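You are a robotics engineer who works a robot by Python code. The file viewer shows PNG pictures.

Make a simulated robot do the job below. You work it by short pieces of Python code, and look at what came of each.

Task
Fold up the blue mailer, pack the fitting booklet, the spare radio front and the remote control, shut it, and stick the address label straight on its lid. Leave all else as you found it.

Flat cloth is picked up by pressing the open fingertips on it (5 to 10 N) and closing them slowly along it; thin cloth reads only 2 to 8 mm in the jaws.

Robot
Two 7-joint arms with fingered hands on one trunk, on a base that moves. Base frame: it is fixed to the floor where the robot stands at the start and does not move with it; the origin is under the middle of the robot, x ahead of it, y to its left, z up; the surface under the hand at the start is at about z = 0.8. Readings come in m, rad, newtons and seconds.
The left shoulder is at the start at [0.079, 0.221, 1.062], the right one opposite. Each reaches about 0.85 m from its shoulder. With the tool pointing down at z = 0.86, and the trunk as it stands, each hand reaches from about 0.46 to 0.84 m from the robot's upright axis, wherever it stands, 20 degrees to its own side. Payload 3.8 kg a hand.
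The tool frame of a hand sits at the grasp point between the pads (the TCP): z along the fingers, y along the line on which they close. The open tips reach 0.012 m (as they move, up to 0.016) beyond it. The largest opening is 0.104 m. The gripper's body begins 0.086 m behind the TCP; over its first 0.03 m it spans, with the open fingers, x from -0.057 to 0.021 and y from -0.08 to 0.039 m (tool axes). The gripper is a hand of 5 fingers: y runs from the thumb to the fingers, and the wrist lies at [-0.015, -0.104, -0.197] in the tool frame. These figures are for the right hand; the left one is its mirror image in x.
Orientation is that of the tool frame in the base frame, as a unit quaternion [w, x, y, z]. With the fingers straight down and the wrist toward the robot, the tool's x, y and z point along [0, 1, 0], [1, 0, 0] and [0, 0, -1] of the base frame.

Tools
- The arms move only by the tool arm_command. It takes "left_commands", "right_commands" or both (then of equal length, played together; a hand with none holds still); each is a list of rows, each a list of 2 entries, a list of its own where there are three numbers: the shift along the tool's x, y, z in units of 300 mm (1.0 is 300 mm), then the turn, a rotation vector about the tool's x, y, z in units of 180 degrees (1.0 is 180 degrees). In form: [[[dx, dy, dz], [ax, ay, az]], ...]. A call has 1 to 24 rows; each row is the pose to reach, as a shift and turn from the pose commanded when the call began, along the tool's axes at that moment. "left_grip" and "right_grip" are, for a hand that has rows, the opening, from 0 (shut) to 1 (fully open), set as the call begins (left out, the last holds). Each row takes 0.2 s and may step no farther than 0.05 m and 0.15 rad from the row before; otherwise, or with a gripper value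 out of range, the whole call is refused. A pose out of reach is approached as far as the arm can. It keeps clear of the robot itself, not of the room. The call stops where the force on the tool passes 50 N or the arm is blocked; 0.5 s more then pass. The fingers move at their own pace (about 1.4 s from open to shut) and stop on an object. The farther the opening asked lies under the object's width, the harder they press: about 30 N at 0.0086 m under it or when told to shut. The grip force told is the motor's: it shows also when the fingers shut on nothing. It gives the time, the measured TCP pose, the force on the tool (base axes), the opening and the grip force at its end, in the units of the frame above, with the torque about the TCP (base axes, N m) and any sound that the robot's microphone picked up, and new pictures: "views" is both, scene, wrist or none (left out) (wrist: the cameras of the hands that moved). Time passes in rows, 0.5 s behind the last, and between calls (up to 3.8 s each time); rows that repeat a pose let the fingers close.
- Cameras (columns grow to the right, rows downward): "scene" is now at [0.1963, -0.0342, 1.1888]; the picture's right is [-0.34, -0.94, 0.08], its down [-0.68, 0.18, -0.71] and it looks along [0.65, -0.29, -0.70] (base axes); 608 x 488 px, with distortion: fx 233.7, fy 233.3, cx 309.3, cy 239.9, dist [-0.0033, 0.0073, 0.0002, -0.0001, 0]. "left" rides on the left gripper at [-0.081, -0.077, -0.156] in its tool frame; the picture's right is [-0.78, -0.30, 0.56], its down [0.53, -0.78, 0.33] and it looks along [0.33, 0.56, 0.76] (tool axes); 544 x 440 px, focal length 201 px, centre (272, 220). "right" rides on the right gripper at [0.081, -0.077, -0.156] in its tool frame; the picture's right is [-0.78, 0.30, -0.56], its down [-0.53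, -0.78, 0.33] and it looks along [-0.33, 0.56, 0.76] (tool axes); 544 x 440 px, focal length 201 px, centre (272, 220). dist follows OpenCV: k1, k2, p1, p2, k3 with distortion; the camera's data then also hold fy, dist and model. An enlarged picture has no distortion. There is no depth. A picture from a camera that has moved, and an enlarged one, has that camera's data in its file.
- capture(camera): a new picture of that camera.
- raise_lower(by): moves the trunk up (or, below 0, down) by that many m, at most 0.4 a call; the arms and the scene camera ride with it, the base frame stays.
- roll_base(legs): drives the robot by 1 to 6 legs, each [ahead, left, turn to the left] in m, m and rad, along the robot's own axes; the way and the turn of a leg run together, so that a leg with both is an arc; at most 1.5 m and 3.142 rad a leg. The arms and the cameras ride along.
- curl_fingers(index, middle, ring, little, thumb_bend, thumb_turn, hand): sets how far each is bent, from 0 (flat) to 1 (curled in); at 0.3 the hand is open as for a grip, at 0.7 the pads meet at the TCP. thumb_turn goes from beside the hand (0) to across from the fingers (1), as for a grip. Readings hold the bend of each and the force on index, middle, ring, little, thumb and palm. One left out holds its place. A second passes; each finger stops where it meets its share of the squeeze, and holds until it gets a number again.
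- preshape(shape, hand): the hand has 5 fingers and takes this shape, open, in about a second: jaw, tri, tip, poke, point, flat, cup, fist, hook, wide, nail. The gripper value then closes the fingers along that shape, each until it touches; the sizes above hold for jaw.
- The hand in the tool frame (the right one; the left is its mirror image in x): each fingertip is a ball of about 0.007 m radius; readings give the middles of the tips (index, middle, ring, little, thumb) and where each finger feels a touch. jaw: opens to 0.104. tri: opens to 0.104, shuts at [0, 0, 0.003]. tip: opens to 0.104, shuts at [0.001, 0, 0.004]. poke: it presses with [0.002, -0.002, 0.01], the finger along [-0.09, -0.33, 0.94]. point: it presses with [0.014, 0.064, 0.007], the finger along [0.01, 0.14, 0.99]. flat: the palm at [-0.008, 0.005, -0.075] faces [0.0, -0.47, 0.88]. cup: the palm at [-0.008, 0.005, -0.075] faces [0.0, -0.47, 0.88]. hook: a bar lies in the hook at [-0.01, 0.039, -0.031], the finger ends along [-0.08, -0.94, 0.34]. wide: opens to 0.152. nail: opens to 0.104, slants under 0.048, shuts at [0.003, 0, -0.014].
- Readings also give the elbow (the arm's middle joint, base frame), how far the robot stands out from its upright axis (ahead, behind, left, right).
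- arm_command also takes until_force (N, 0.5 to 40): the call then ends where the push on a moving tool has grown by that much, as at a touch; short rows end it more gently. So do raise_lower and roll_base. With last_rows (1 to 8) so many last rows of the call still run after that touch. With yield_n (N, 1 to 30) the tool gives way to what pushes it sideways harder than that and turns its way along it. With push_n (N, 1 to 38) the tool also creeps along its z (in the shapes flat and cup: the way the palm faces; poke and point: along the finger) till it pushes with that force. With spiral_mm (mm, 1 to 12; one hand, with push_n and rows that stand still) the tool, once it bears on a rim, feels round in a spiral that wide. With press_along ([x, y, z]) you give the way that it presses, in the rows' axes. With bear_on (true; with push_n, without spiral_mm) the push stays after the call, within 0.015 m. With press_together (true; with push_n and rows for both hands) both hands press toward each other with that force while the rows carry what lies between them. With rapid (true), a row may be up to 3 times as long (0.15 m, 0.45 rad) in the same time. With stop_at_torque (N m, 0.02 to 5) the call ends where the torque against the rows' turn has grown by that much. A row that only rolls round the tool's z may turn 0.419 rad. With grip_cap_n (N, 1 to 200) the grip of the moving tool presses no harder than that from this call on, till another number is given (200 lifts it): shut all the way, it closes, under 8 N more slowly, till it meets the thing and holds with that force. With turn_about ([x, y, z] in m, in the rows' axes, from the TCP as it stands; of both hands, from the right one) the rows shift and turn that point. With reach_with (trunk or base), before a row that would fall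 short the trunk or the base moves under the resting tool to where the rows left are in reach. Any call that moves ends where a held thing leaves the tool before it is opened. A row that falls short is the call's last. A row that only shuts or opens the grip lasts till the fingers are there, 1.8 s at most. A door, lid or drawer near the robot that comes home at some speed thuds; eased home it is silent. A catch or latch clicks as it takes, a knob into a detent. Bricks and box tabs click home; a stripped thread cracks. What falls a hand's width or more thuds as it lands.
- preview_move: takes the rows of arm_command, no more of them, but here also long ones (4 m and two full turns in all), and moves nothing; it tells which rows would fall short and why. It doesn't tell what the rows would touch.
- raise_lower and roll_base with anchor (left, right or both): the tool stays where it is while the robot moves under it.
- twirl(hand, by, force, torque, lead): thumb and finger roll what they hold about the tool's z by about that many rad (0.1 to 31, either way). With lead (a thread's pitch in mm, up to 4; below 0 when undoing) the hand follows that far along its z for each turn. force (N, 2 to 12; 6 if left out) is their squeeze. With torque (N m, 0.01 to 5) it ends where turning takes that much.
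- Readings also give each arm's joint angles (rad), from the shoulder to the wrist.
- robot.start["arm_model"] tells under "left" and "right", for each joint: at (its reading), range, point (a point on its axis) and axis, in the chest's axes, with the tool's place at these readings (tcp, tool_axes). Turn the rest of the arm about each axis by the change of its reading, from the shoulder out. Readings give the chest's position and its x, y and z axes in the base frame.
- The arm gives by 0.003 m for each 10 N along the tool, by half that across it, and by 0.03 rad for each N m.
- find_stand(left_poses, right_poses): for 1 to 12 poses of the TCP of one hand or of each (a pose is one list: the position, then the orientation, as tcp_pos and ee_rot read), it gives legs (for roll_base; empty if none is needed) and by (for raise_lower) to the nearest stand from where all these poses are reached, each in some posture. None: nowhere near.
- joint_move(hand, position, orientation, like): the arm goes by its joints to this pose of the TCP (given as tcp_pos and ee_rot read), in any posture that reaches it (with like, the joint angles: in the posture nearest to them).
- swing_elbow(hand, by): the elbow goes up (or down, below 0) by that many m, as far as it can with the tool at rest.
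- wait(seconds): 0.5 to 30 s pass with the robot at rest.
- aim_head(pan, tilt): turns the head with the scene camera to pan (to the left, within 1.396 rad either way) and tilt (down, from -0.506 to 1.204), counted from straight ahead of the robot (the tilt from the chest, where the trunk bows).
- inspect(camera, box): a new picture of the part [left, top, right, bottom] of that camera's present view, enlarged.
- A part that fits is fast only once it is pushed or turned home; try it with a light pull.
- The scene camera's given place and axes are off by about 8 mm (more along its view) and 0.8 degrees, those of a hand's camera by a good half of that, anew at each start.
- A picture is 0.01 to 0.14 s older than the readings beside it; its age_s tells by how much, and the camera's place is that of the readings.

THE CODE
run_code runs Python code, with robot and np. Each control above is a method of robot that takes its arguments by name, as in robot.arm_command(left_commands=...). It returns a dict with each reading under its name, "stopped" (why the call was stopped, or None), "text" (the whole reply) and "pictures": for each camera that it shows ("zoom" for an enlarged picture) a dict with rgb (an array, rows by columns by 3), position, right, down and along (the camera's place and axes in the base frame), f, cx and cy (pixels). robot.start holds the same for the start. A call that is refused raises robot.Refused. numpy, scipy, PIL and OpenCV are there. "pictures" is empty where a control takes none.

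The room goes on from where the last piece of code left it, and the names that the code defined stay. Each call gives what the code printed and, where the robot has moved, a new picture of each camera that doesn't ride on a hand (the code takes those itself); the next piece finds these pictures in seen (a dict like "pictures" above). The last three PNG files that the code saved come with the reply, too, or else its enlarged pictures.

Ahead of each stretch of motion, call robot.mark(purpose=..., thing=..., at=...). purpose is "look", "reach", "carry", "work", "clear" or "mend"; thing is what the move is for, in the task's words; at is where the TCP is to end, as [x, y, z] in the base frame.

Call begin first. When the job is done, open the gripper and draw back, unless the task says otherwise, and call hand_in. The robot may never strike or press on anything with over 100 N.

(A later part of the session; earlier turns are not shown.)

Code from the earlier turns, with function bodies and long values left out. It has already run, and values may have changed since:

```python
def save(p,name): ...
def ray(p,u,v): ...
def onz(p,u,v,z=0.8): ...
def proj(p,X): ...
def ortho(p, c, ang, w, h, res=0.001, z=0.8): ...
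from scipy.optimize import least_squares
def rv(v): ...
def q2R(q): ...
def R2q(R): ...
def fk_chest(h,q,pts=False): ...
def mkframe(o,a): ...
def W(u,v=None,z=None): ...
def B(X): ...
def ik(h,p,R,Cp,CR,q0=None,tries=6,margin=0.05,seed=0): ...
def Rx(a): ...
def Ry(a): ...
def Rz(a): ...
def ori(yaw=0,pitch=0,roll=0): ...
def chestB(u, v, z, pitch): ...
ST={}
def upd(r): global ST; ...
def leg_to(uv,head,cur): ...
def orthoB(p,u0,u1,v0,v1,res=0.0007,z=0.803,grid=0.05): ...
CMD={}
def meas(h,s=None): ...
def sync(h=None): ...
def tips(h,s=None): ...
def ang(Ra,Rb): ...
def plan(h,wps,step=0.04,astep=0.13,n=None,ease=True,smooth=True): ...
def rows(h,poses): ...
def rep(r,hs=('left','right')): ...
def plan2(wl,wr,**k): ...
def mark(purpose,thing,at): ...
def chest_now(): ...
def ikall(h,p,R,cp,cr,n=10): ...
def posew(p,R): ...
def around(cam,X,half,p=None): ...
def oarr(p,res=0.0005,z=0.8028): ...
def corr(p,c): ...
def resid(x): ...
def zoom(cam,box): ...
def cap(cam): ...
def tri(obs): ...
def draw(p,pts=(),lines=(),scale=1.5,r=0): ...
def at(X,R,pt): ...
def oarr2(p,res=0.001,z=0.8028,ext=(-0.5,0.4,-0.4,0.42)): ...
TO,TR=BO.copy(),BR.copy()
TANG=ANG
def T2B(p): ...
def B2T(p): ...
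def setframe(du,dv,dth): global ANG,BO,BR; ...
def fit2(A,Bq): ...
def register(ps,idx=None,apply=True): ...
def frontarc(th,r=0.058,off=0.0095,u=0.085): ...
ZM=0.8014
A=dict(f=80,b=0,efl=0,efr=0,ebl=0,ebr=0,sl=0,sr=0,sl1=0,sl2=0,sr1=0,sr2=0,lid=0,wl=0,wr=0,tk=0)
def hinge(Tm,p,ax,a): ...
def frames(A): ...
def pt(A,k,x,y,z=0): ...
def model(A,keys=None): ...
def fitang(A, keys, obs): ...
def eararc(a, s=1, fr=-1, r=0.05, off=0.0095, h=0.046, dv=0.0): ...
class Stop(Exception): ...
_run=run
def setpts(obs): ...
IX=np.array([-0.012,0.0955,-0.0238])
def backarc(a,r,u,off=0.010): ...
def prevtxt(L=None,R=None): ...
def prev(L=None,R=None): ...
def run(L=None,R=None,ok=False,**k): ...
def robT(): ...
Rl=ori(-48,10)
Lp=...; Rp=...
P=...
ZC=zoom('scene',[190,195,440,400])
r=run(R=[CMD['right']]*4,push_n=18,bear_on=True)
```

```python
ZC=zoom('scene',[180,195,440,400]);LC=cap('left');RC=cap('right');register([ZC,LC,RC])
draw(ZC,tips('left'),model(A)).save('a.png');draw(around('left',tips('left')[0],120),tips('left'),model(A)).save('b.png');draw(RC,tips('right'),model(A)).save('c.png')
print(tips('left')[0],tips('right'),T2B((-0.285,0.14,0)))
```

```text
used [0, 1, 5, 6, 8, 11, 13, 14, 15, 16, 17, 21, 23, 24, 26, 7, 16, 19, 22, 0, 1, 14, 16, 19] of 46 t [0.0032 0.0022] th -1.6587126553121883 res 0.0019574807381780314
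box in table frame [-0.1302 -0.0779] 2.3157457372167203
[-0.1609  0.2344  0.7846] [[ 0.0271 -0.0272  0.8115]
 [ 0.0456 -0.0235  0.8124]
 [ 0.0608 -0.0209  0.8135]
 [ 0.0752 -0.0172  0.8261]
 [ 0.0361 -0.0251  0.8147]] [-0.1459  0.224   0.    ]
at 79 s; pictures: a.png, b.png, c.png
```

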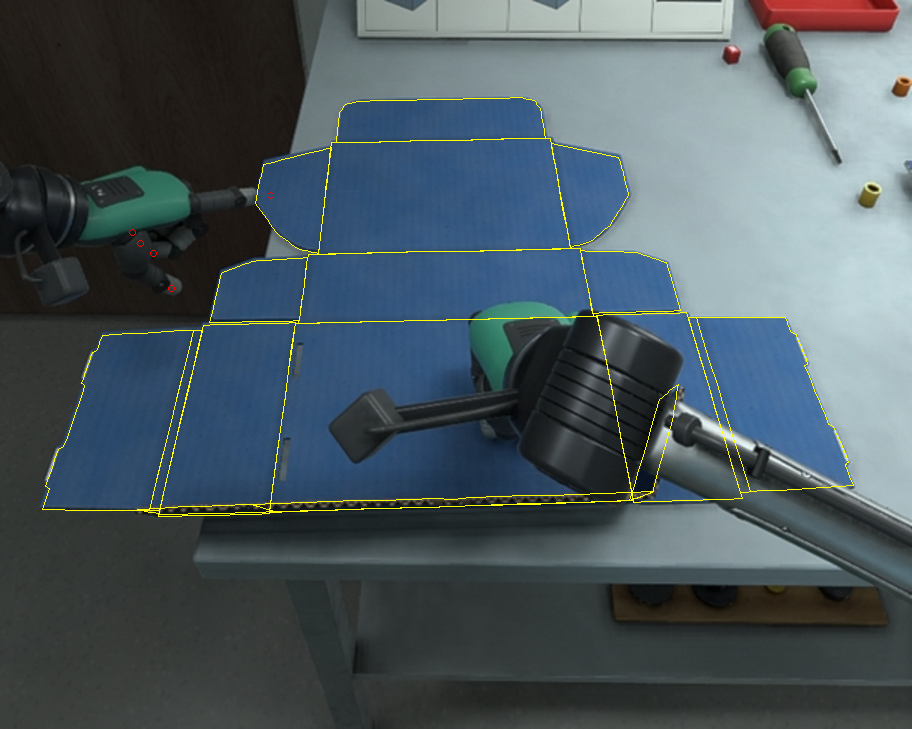

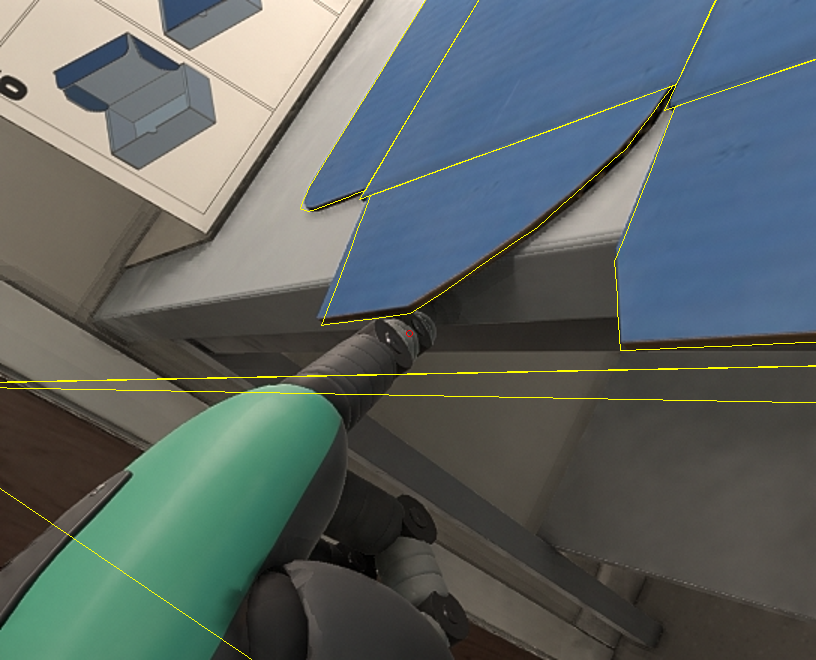

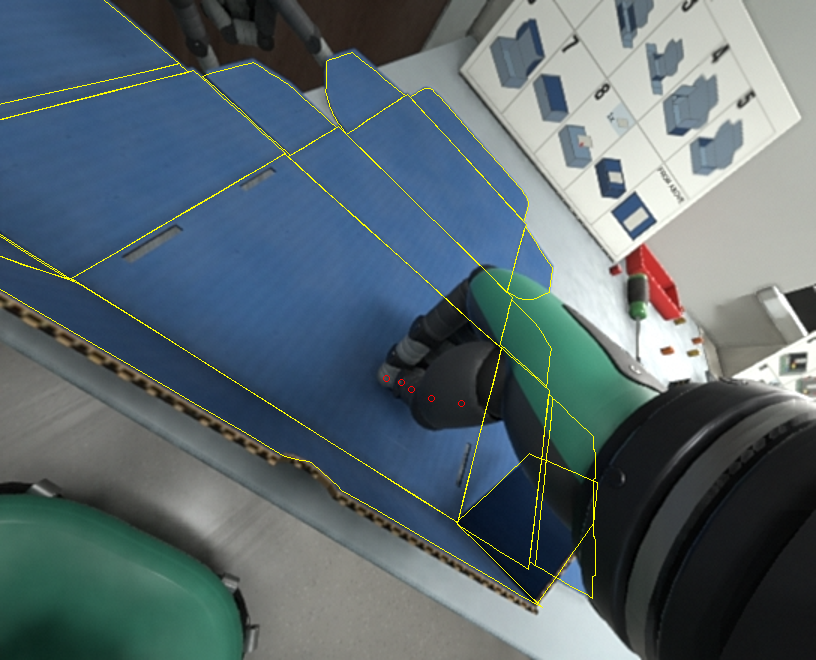

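```python
sync('left')
def ob(a): return ori(np.interp(a,[0,25,90],[-47,-55,-92]),np.interp(a,[0,30,90],[11,12,0]))
P=[at((-0.157,0.238,0.784),ob(0),IX)]+[at(backarc(a,np.interp(a,[0,90],[0.166,0.158]),np.interp(a,[2,8,17],[-0.156,-0.152,-0.145]),0.012),ob(a),IX) for a in (2,8,17,27,37,47,57,66,75,83,90)]
mark('work','blue mailer: fold the back wall up',P[-1][0])
r=run(L=P,hold=1)
print(tips('left')[0],r['left_fingertips'][0])
A['b']=82;A['lid']=14;A['wl']=10
ZC=zoom('scene',[150,130,450,380]);LC=cap('left');RC=cap('right')
draw(ZC,tips('left'),model(A)).save('a.png');draw(LC,tips('left'),model(A)).save('b.png');draw(RC,tips('left'),model(A)).save('c.png')
```

```text
t 81.8 stopped: None
  left tcp [-0.2423  0.1025  0.9343] err [-2.2  1.2 -1.3] 0.005 F [0.8 1.2 0.2] gap 0.1053 gf 0.0 ff [0.0, 0.1, 0.0, 0.1, 0.0, 0.1]
  right tcp [ 0.0336 -0.0275  0.8147] err [-0.2  0.2 -0.1] 0.0 F [ 3.2  1.9 16.1] gap 0.0001 gf 29.6 ff [0.0, 0.0, 0.1, 0.0, 0.0, 0.1]
  > left joints allow a turn about the tool's z of: [1.571, -4.189]
[-0.1467  0.087   0.9583] [-0.0117, 0.0961, -0.0239]
at 82 s; pictures: scene, a.png, b.png, c.png
```

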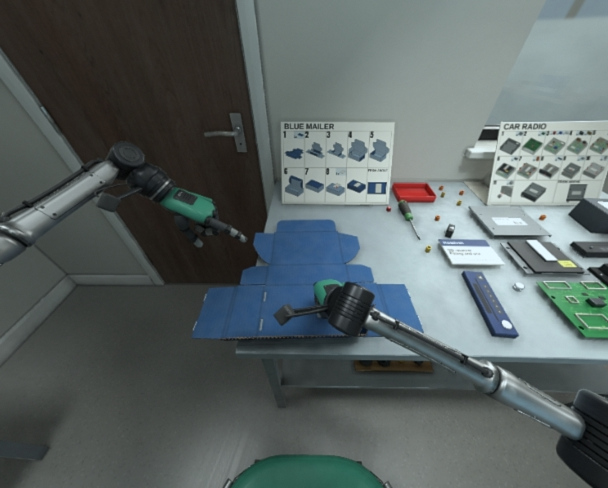

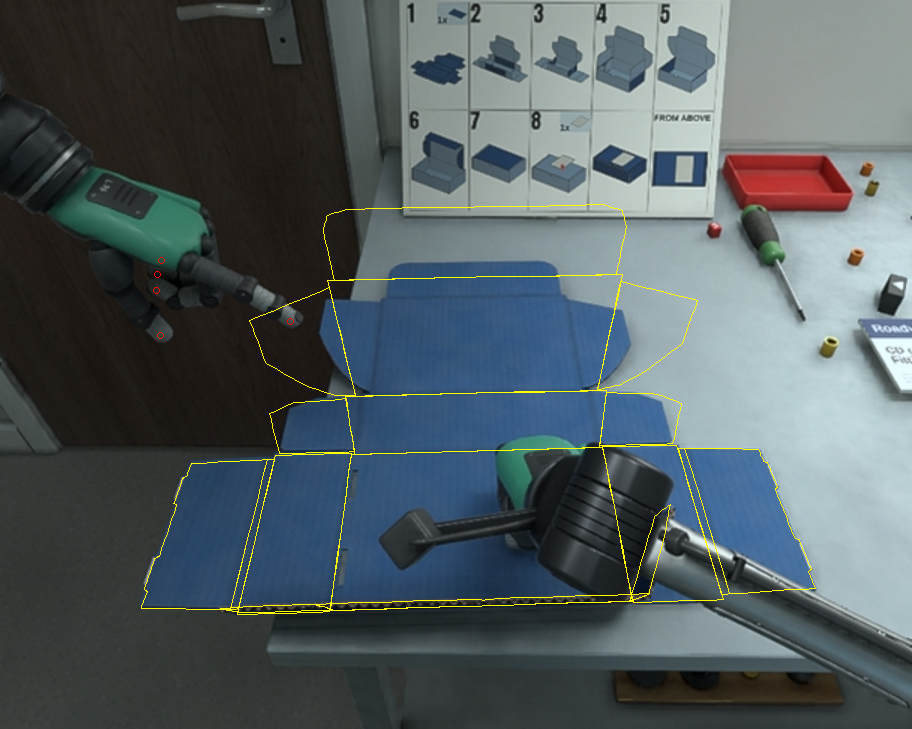

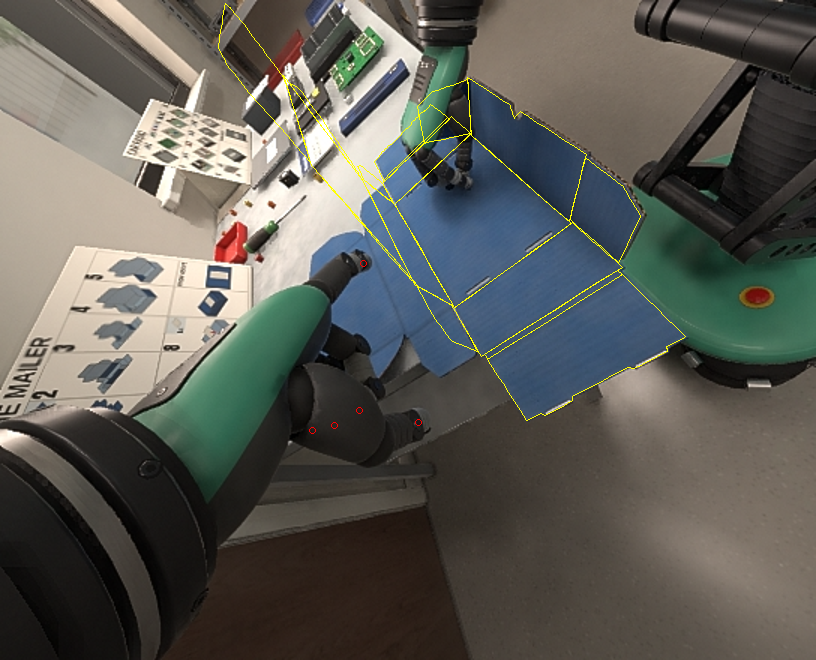

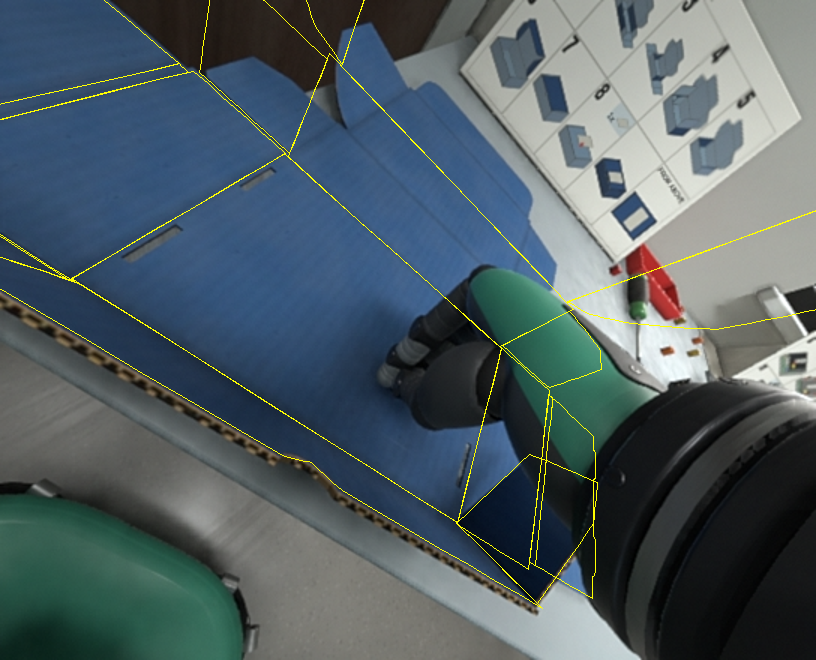

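```python
A['b']=2;A['lid']=0;A['wl']=25
fitang(A,['b','wl'],[(RC,372/1.5,23/1.5,'wl',-168.5,259),(RC,343/1.5,28/1.5,'wl',-168.5,208),(ZC,326/1.5,299/1.5,'wl',-168.5,259),(RC,411/1.5,88/1.5,'lid',-106.5,283),(RC,346/1.5,127/1.5,'lid',-106.5,146),(ZC,622/1.5,309/1.5,'wr',168.5,259)])
Rl=ori(-62,2)
mark('mend','blue mailer: get under the lid',at((-0.088,0.205,0.81),Rl,IX)[0])
Lp=plan('left',[at((-0.2,0.17,0.875),ori(-72,2),IX),at((-0.195,0.198,0.815),Rl,IX),at((-0.17,0.205,0.8095),Rl,IX)],step=0.035)
Lp+=[at((u,0.207,0.8095),Rl,IX) for u in (-0.155,-0.14,-0.125,-0.11,-0.098,-0.088)]
r=run(L=Lp)
print(tips('left')[0],r['left_fingertips'][0])
ZC=zoom('scene',[150,130,450,380]);LC=cap('left');RC=cap('right')
draw(ZC,tips('left'),model(A)).save('a.png');draw(LC,tips('left'),model(A)).save('b.png');draw(zoom('right',[100,0,400,240]),tips('left')).save('c.png')
```

```text
{'b': np.float64(2.5), 'wl': np.float64(24.5)} res mm [-1.3 -3.3  0.8  1.7 -1.4  0.7 -1.4 -0.7  1.9  4.  -0.9  1.4]
t 84.9 stopped: None
  left tcp [-0.1798  0.1764  0.7812] err [-2.6  3.2 -1.2] 0.007 F [-3.6  0.8  0.7] gap 0.1053 gf 2.3 ff [2.5, 0.0, 0.0, 0.0, 0.1, 1.4]
  right tcp [ 0.0335 -0.0263  0.8137] err [-0.2  1.3 -1.1] 0.003 F [ 3.2  0.7 18.8] gap 0.0001 gf 29.9 ff [0.1, 0.1, 0.1, 0.1, 0.1, 0.1]
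  > left_touch: [[-0.0158, 0.0659, -0.0606], -, -, -, -]
  > left joints allow a turn about the tool's z of: [0.349, -2.618]
[-0.0899  0.2101  0.8084] [-0.0129, 0.0961, -0.0238]
at 85 s; pictures: scene, a.png, b.png, c.png
```

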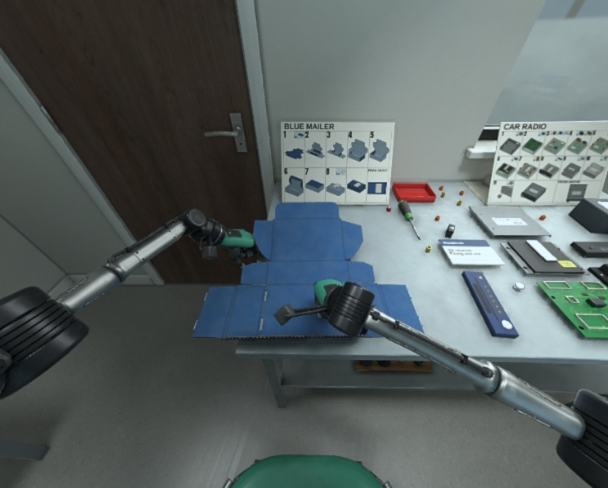

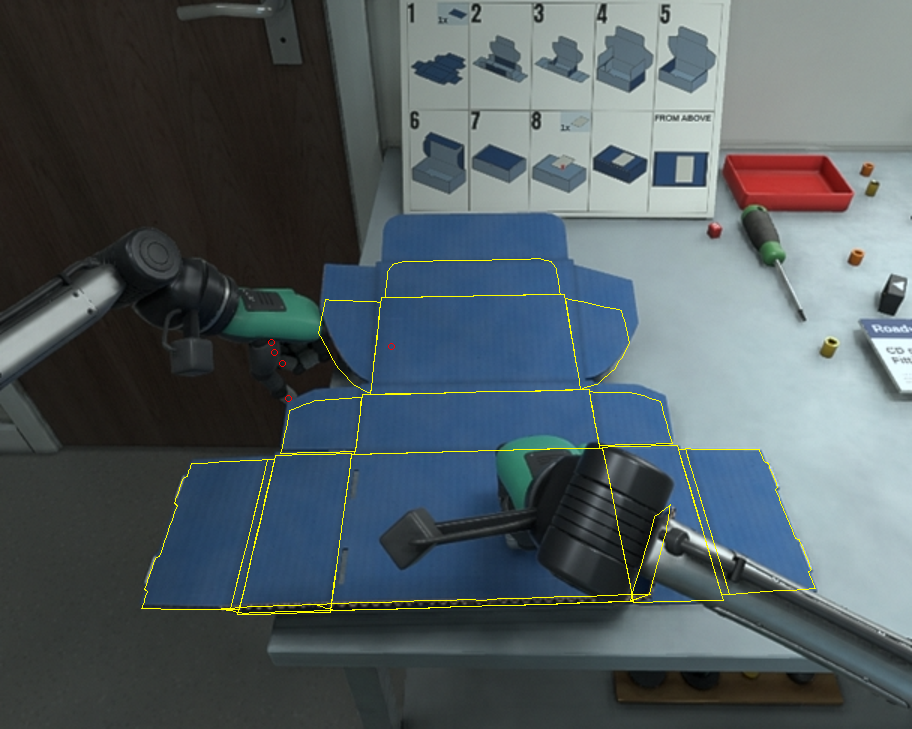

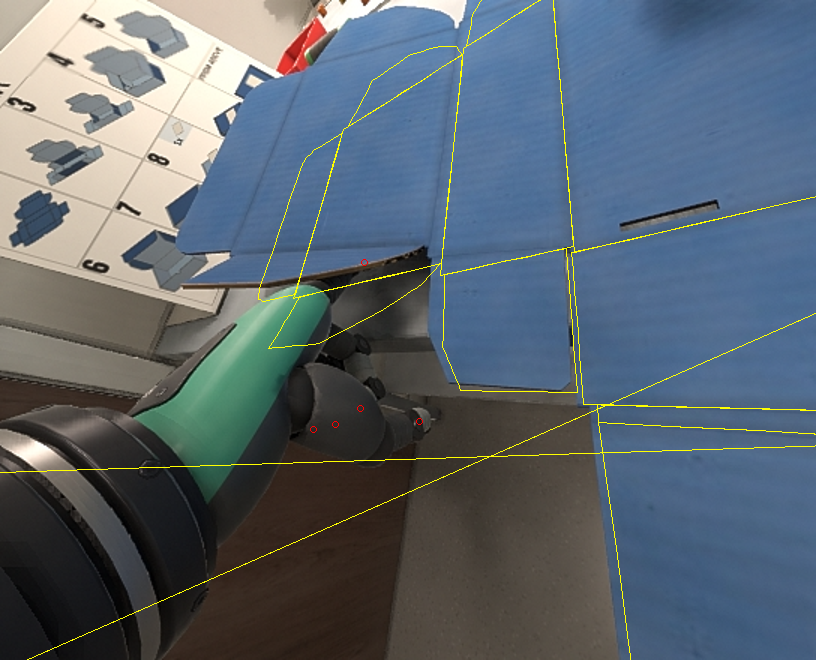

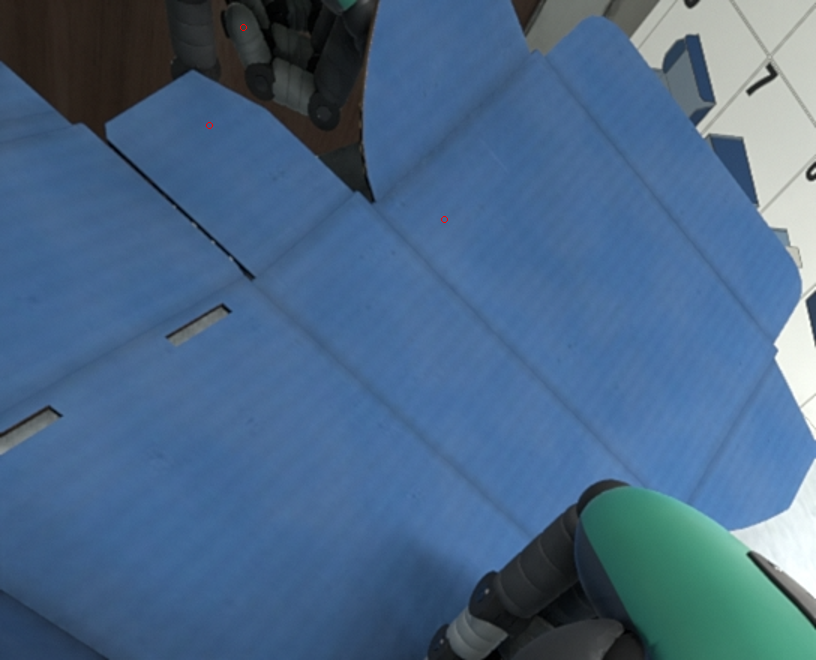

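```python
def ob(a): return ori(np.interp(a,[8,35,65,90],[-62,-78,-93,-99]),np.interp(a,[8,35,90],[2,5,-4]))
def rb(a): return np.interp(a,[8,35,65,90],[0.135,0.112,0.082,0.064])
P=[at(backarc(a,rb(a),np.interp(a,[8,30],[-0.088,-0.083]),0.010),ob(a),IX) for a in (11,18,27,37,47,57,67,76,84,92)]
mark('work','blue mailer: fold the back wall up',P[-1][0])
r=run(L=P,hold=1)
print(tips('left')[0],r['left_fingertips'][0])
A['b']=86;A['lid']=8;A['wl']=30
ZC=zoom('scene',[150,130,450,380]);LC=cap('left');RC=cap('right')
draw(ZC,tips('left'),model(A)).save('a.png');draw(LC,tips('left'),model(A)).save('b.png');draw(RC,tips('left'),model(A)).save('c.png')
```

```text
t 86.3 stopped: stopped in row 3 (left hand): the held thing left the tool; the commanded pose is now the measured one
  left tcp [-0.18    0.1778  0.7935] err [ -3.2  69.  -55.1] 0.591 F [-2.7 -0.2 -1.7] gap 0.105 gf 1.5 ff [3.8, 0.0, 0.0, 0.1, 0.1, 0.2]
  right tcp [ 0.0337 -0.0261  0.8137] err [-0.1  1.6 -1.1] 0.003 F [ 3.9  2.  18.5] gap 0.0001 gf 30.0 ff [0.1, 0.0, 0.0, 0.1, 0.0, 0.0]
  > left_touch: [[-0.0183, 0.0655, -0.056], -, -, -, -]
  > left joints allow a turn about the tool's z of: [0.175, -2.618]
  > stopped in row 3 (left hand): the held thing left the tool; the commanded pose is now the measured one
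Traceback (most recent call last):
  File "code54", line 6, in <module>
    r=run(L=P,hold=1)
  File "code49", line 15, in run
    if r['stopped'] and not (ok or 'until_force' in k): sync();raise Stop(r['stopped'])
                                                               ^^^^^^^^^^^^^^^^^^^^^^^^
Stop: stopped in row 3 (left hand): the held thing left the tool; the commanded pose is now the measured one
at 86 s; pictures: scene
```

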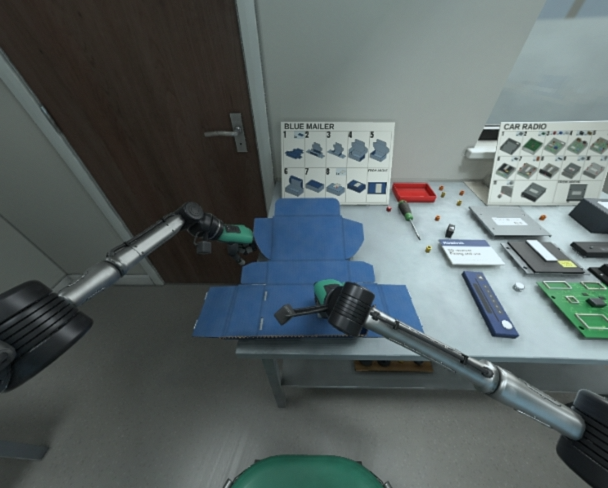

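```python
def arcrun(h,P,**k):
    # run a path; resume where a call ends only because a touched flap left the hand
    for _ in range(4):
        try: return run(**{('L' if h=='left' else 'R'):P},**k)
        except Stop as e:
            if 'held thing left' not in str(e): raise
            p=CMD[h][0];i=int(np.argmin([np.linalg.norm(q-p)+0.1*ang(Rq,CMD[h][1]) for q,Rq in P]))
            P=P[min(i+1,len(P)-1):];P=plan(h,[P[0]],ease=False)+P[1:]
            k.pop('lg',None);k.pop('rg',None)
    raise Stop('too many')
r=arcrun('left',P[1:],hold=1)
print(tips('left')[0],r['left_fingertips'][0])
A['b']=86;A['lid']=8;A['wl']=30
ZC=zoom('scene',[150,130,450,380]);LC=cap('left');RC=cap('right')
draw(ZC,tips('left'),model(A)).save('a.png');draw(LC,tips('left'),model(A)).save('b.png');draw(RC,tips('left'),model(A)).save('c.png')
```

```text
t 88.2 stopped: stopped in row 5 (left hand): the held thing left the tool; the commanded pose is now the measured one
  left tcp [-0.1762  0.1626  0.8261] err [  0.7  53.8 -22.5] 0.38 F [-2.6  2.  -1.5] gap 0.1105 gf 1.6 ff [2.8, 0.1, 0.0, 0.0, 0.1, 0.1]
  right tcp [ 0.0336 -0.026   0.8136] err [-0.   0.1 -0.1] 0.002 F [ 4.5  1.1 19.3] gap 0.0001 gf 30.0 ff [0.1, 0.0, 0.0, 0.0, 0.0, 0.0]
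  > left_touch: [[-0.0156, 0.07, -0.0632], -, -, -, -]
  > left joints allow a turn about the tool's z of: [0.175, -3.142]
  > stopped in row 5 (left hand): the held thing left the tool; the commanded pose is now the measured one
t 90.2 stopped: None
  left tcp [-0.1755  0.1062  0.8522] err [ 1.4 -2.5  3.6] 0.008 F [-0.2  1.5  1.7] gap 0.1127 gf 1.2 ff [2.1, 0.0, 0.0, 0.1, 0.1, 0.0]
  right tcp [ 0.0335 -0.0263  0.8137] err [-0.1 -0.3  0.1] 0.003 F [ 2.7  2.3 19. ] gap 0.0001 gf 30.2 ff [0.1, 0.0, 0.1, 0.0, 0.1, 0.1]
  > left_touch: [[-0.0168, 0.1032, -0.0327], -, -, -, -]
  > left joints allow a turn about the tool's z of: [0.698, -2.967]
[-0.0743  0.0796  0.8774] [-0.011, 0.1022, -0.0318]
at 91 s; pictures: scene, a.png, b.png, c.png
```

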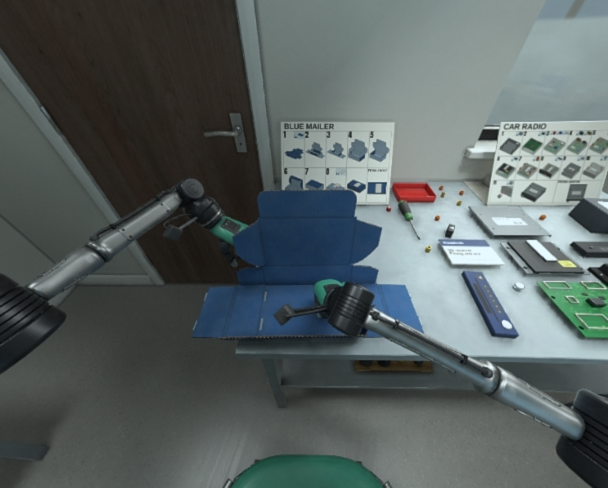

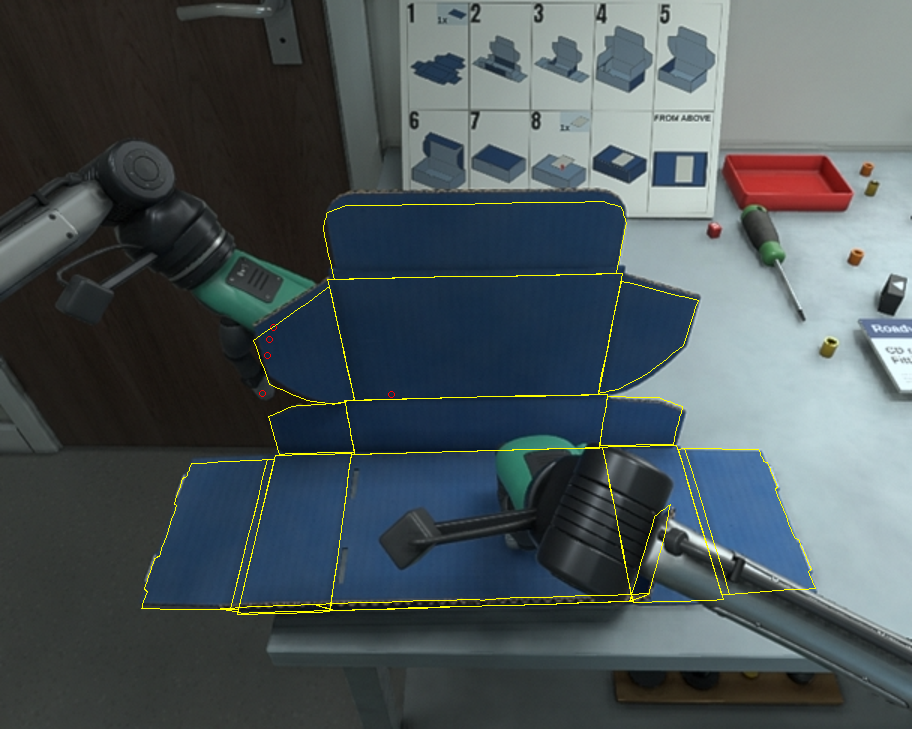

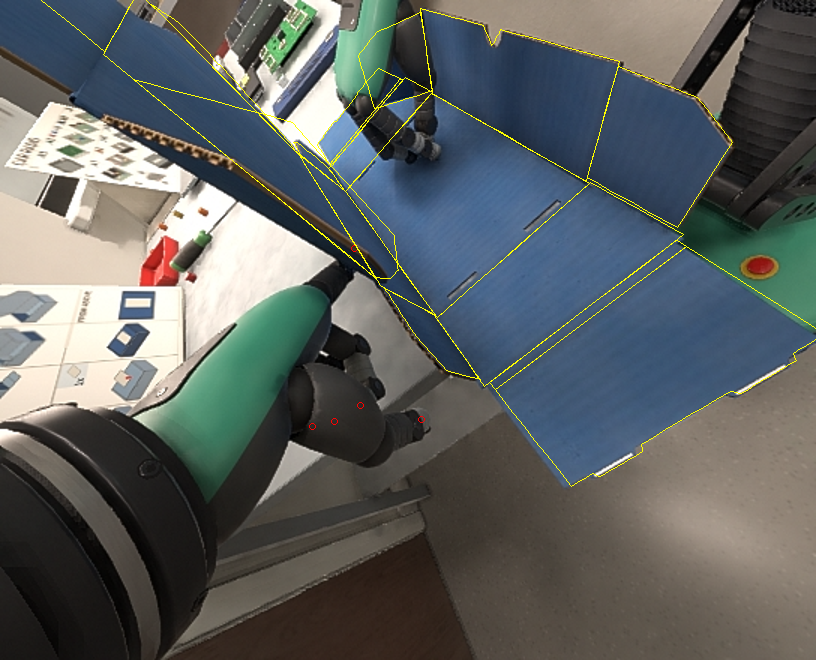

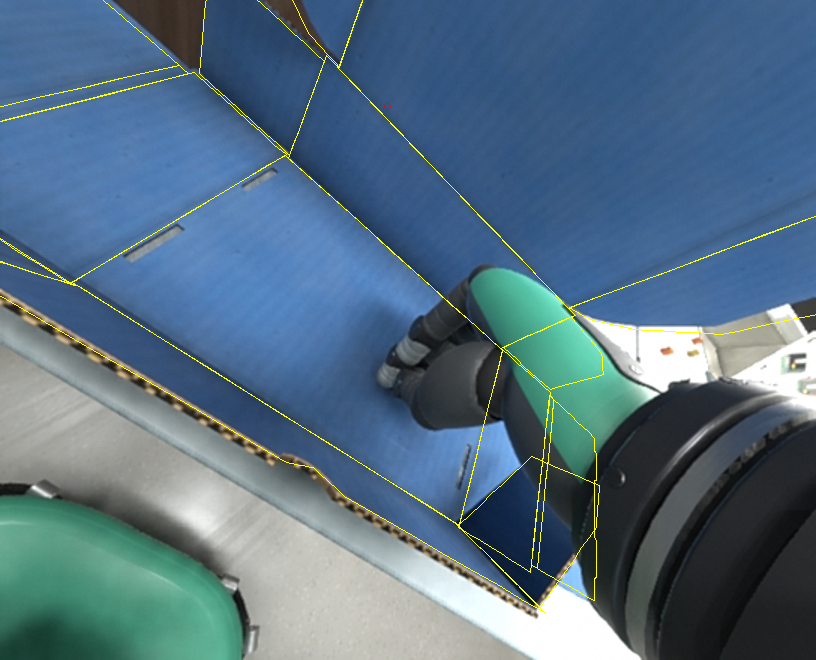

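```python
P=[at(backarc(a,rr,-0.082,0.009),ori(-99,-6),IX) for a,rr in ((98,0.059),(107,0.056),(116,0.055),(124,0.055),(130,0.055))]
r=arcrun('left',P,hold=2)
print(tips('left')[0],r['left_fingertips'][0])
A['b']=122;A['lid']=3
ZC=zoom('scene',[150,130,450,380]);LC=cap('left');RC=cap('right')
draw(ZC,tips('left'),model(A)).save('a.png');draw(LC,tips('left'),model(A)).save('b.png');draw(RC,tips('left'),model(A)).save('c.png')
```

```text
t 93.2 stopped: None
  left tcp [-0.1765  0.0713  0.8386] err [-0.1 -1.4  3. ] 0.013 F [-1.4  2.8  1.2] gap 0.0981 gf 2.0 ff [3.9, 0.1, 0.0, 0.1, 0.1, 0.1]
  right tcp [ 0.0328 -0.0266  0.8136] err [-0.9 -0.6  0. ] 0.003 F [ 2.1  1.1 18.7] gap 0.0001 gf 30.1 ff [0.0, 0.1, 0.1, 0.1, 0.0, 0.0]
  > left_touch: [[-0.0114, 0.0958, -0.0154], -, -, -, -]
  > left joints allow a turn about the tool's z of: [1.92, -2.793]
[-0.086   0.0524  0.8493] [-0.0052, 0.0908, -0.0197]
at 93 s; pictures: scene, a.png, b.png, c.png
```

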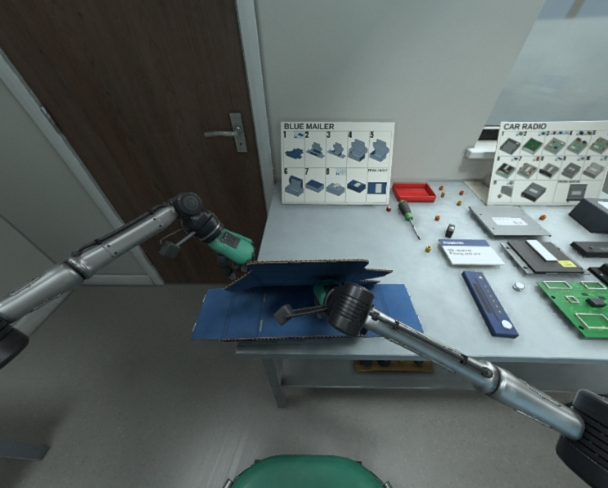

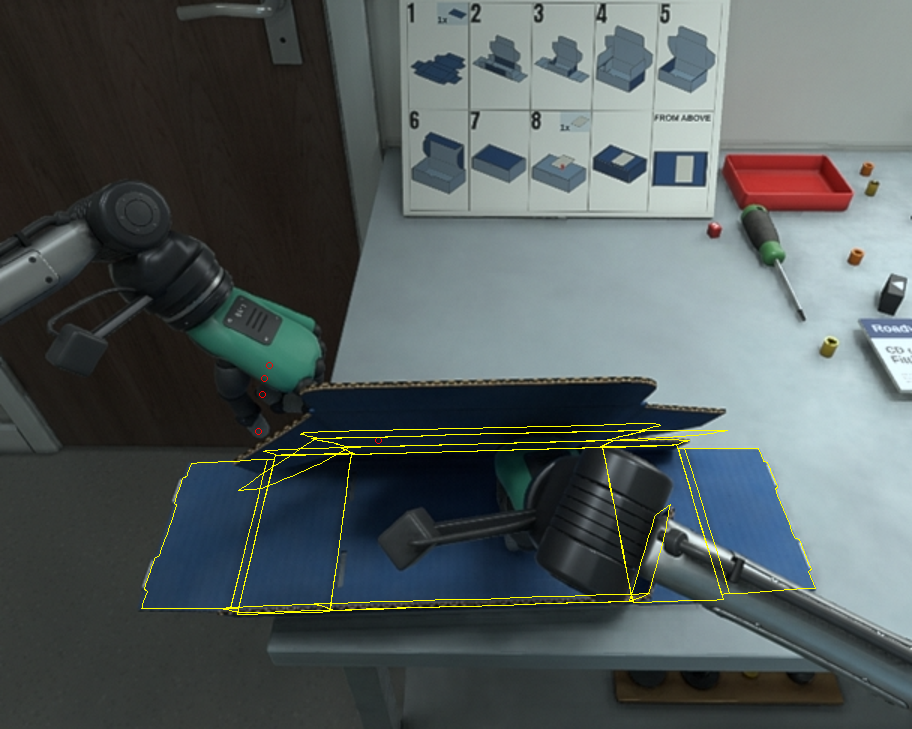

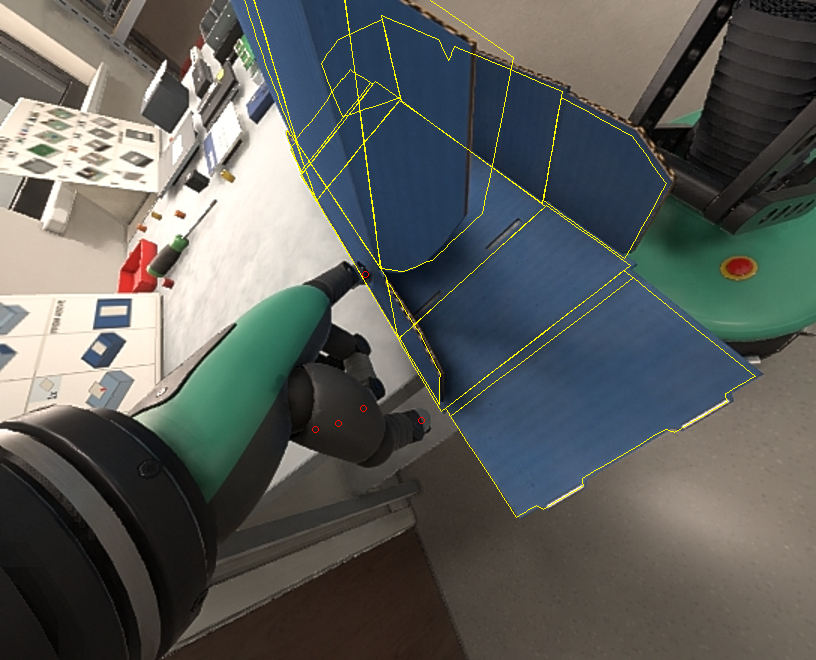

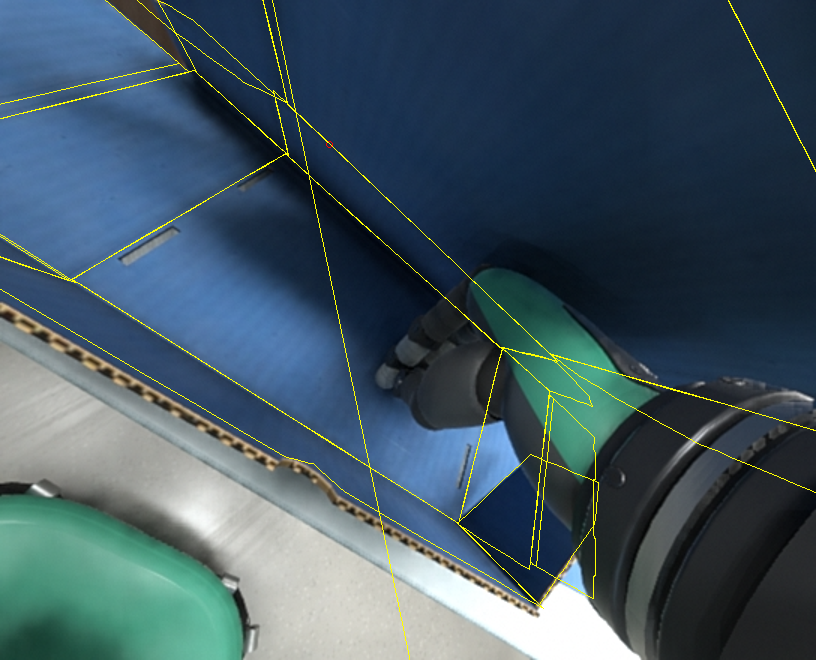

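```python
P=[at(backarc(a,rr,-0.082,0.009),ori(-99,-6),IX) for a,rr in ((137,0.056),(137,0.056),(120,0.056),(100,0.055),(80,0.054))]
P+=[at(backarc(66,0.052,-0.10,0.009),ori(-98,-7),IX),at(backarc(62,0.05,-0.135,0.009),ori(-96,-8),IX),at(backarc(62,0.048,-0.162,0.009),ori(-94,-8),IX)]
r=arcrun('left',P)
print(tips('left')[0],r['left_fingertips'][0])
A['b']=76;A['lid']=0;A['f']=67
ZC=zoom('scene',[150,130,450,380]);LC=cap('left');RC=cap('right')
draw(ZC,tips('left'),model(A)).save('a.png');draw(LC,tips('left'),model(A)).save('b.png');draw(RC,tips('left'),model(A)).save('c.png')
```

```text
t 95.3 stopped: None
  left tcp [-0.2583  0.1221  0.8293] err [ 0.5 -1.2  0. ] 0.007 F [-0.5  0.7  0.3] gap 0.1085 gf 0.0 ff [0.1, 0.1, 0.1, 0.0, 0.0, 0.0]
  right tcp [ 0.0328 -0.0293  0.8132] err [-0.9 -3.3 -0.4] 0.005 F [ 0.3 -2.5 16.7] gap 0.0001 gf 30.9 ff [0.0, 0.0, 0.0, 0.1, 0.0, 0.1]
  > left joints allow a turn about the tool's z of: [0.524, -3.84]
[-0.1581  0.1022  0.8417] [-0.0124, 0.0986, -0.0265]
at 95 s; pictures: scene, a.png, b.png, c.png
```

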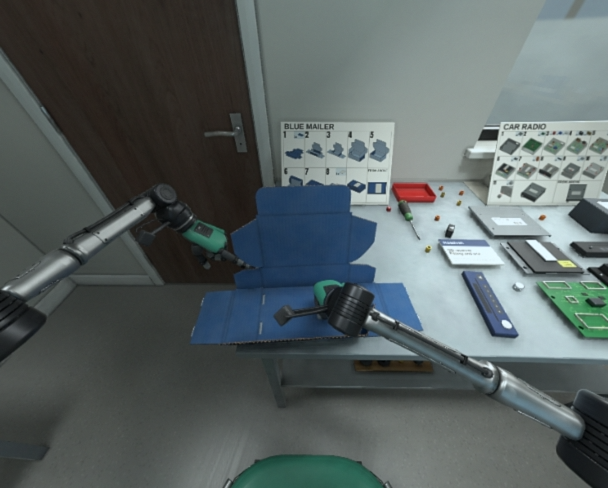

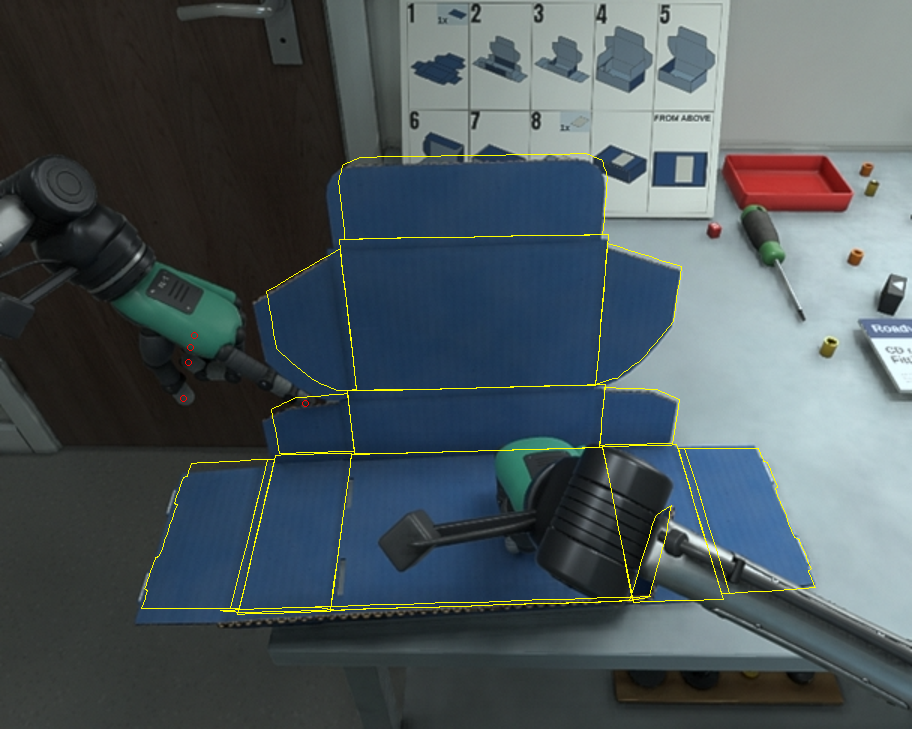

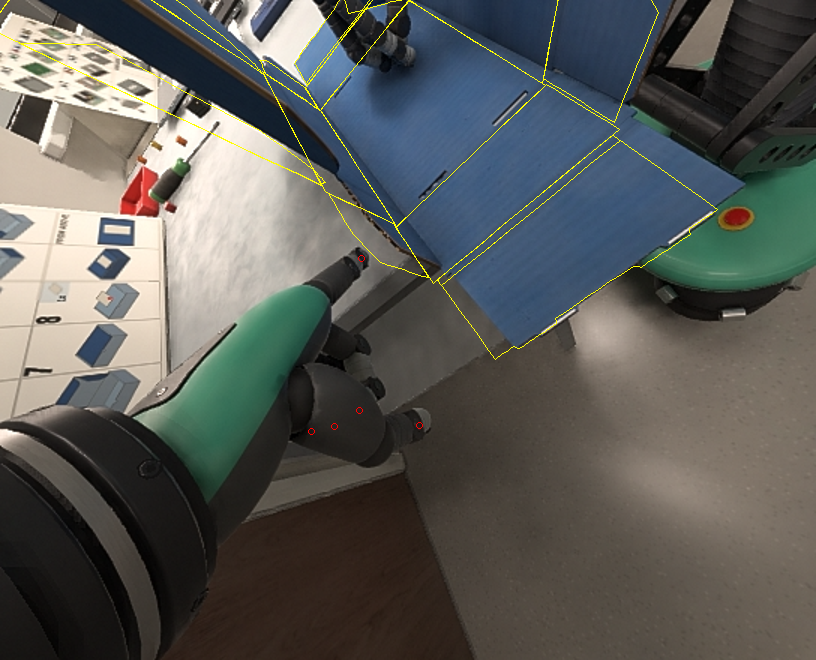

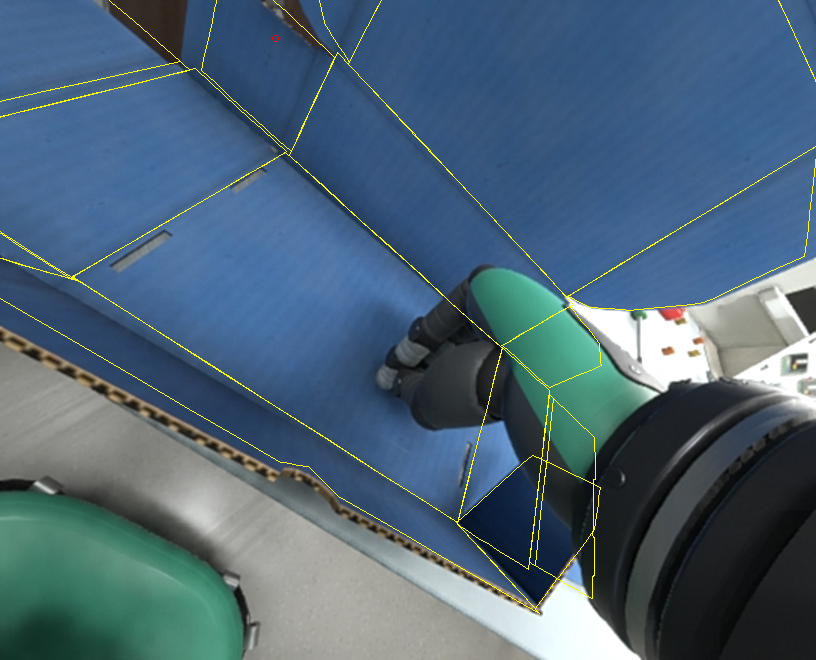

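```python
def fitall(A,keys,obs,sc=1.5,apply=True):
    def f(x):
        a=dict(A);a.update(zip(keys,x[3:]));M=Rz(x[2]);out=[]
        for p,u,v,k,X,Y in obs:
            Q=W(M@pt(a,k,X/1000,Y/1000)+[x[0]/1000,x[1]/1000,0])
            out+=list((proj(p,Q)[0]-[(u+.5)/sc-.5,(v+.5)/sc-.5])/p['f']*abs((Q-p['position'])@p['along'])*1000)
        return np.r_[out,x[:3]*0.02]
    s=least_squares(f,[0,0,0]+[A[k] for k in keys],loss='soft_l1');print(np.round(s.x[:3],1),{k:round(float(v),1) for k,v in zip(keys,s.x[3:])},'res mm',np.round(s.fun[:-3],1))
    if apply: A.update(zip(keys,s.x[3:]));setframe(s.x[0]/1000,s.x[1]/1000,np.radians(s.x[2]))
register([ZC,LC,RC],idx=[0,1,2,3,5,6,7,8])
fitang(A,['b','lid','f','wl'],[(ZC,x/1.5,y/1.5,k,X,Y) for x,y,k,X,Y in [(329,249,'lid',-106.5,288.5),(604,238,'lid',106.5,288.5),(254,302,'wl',-168.5,259),(680,268,'wr',168.5,259),(263,420,'ebl',-184.5,127),(677,402,'ebr',184.5,127),(219,627,'efl',-184.5,-127)]]+[(RC,539/1.5,614/1.5,'f',115,-144.5),(RC,281/1.5,474/1.5,'f',-11,-144.5),(RC,328/1.5,50/1.5,'b',-115,145)])
def earp(k,a,wall,r=0.046,rho=0.042,off=0.0095):
    b=dict(A);b[k]=a;b[k[1]]=wall
    return pt(b,k,(1 if k[2]=='r' else -1)*(0.115+r),(1 if k[1]=='b' else -1)*(0.074+rho),-off)
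P=[at(earp('ebl',a,w),ori(np.interp(a,[0,130],[-94,-85]),-8),IX) for a,w in ((0,82),(14,86),(30,86),(46,86),(62,84),(78,82),(94,80),(110,79),(122,78),(130,77))]
mark('work','blue mailer: fold the left back ear in',P[-1][0])
r=arcrun('left',P,hold=1)
print(tips('left')[0],r['left_fingertips'][0])
A['ebl']=124
ZC=zoom('scene',[150,130,450,380]);LC=cap('left');RC=cap('right')
draw(ZC,tips('left'),model(A)).save('a.png');draw(LC,tips('left'),model(A)).save('b.png');draw(RC,tips('left'),model(A)).save('c.png')
```

```text
used [0, 1, 5, 6, 7, 8, 0, 1, 5, 0, 1, 3] of 13 t [-0.0021 -0.0053] th 1.5808356494946407 res 0.0019503290010053293
box in table frame [-0.1321 -0.0833] 3.8965813867113614
{'b': np.float64(76.0), 'lid': np.float64(2.7), 'f': np.float64(68.5), 'wl': np.float64(24.9)} res mm [ 0.2 -0.1 -0.3  1.   0.4 -0.2 -2.9  1.8  0.7 -1.5 -2.3 -2.2 -0.8 -3.2  1.6  1.  -2.3  0.5 -4.1 -1.9]
t 98.0 stopped: None
  left tcp [-0.1908  0.046   0.8438] err [ 0.5 -0.5  2.5] 0.006 F [-1.1 -0.1  0.3] gap 0.098 gf 0.6 ff [0.5, 0.1, 0.1, 0.0, 0.0, 0.2]
  right tcp [ 0.0342 -0.0249  0.8131] err [-1.  -3.2 -0.5] 0.004 F [ 1.2 -0.8 17.5] gap 0.0001 gf 30.0 ff [0.0, 0.0, 0.0, 0.1, 0.1, 0.0]
  > left_touch: [[-0.017, 0.0966, -0.0143], -, -, -, -]
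  > left joints allow a turn about the tool's z of: [2.269, -3.491]
[-0.0988  0.034   0.8497] [-0.02, 0.0889, -0.0183]
at 98 s; pictures: scene, a.png, b.png, c.png
```

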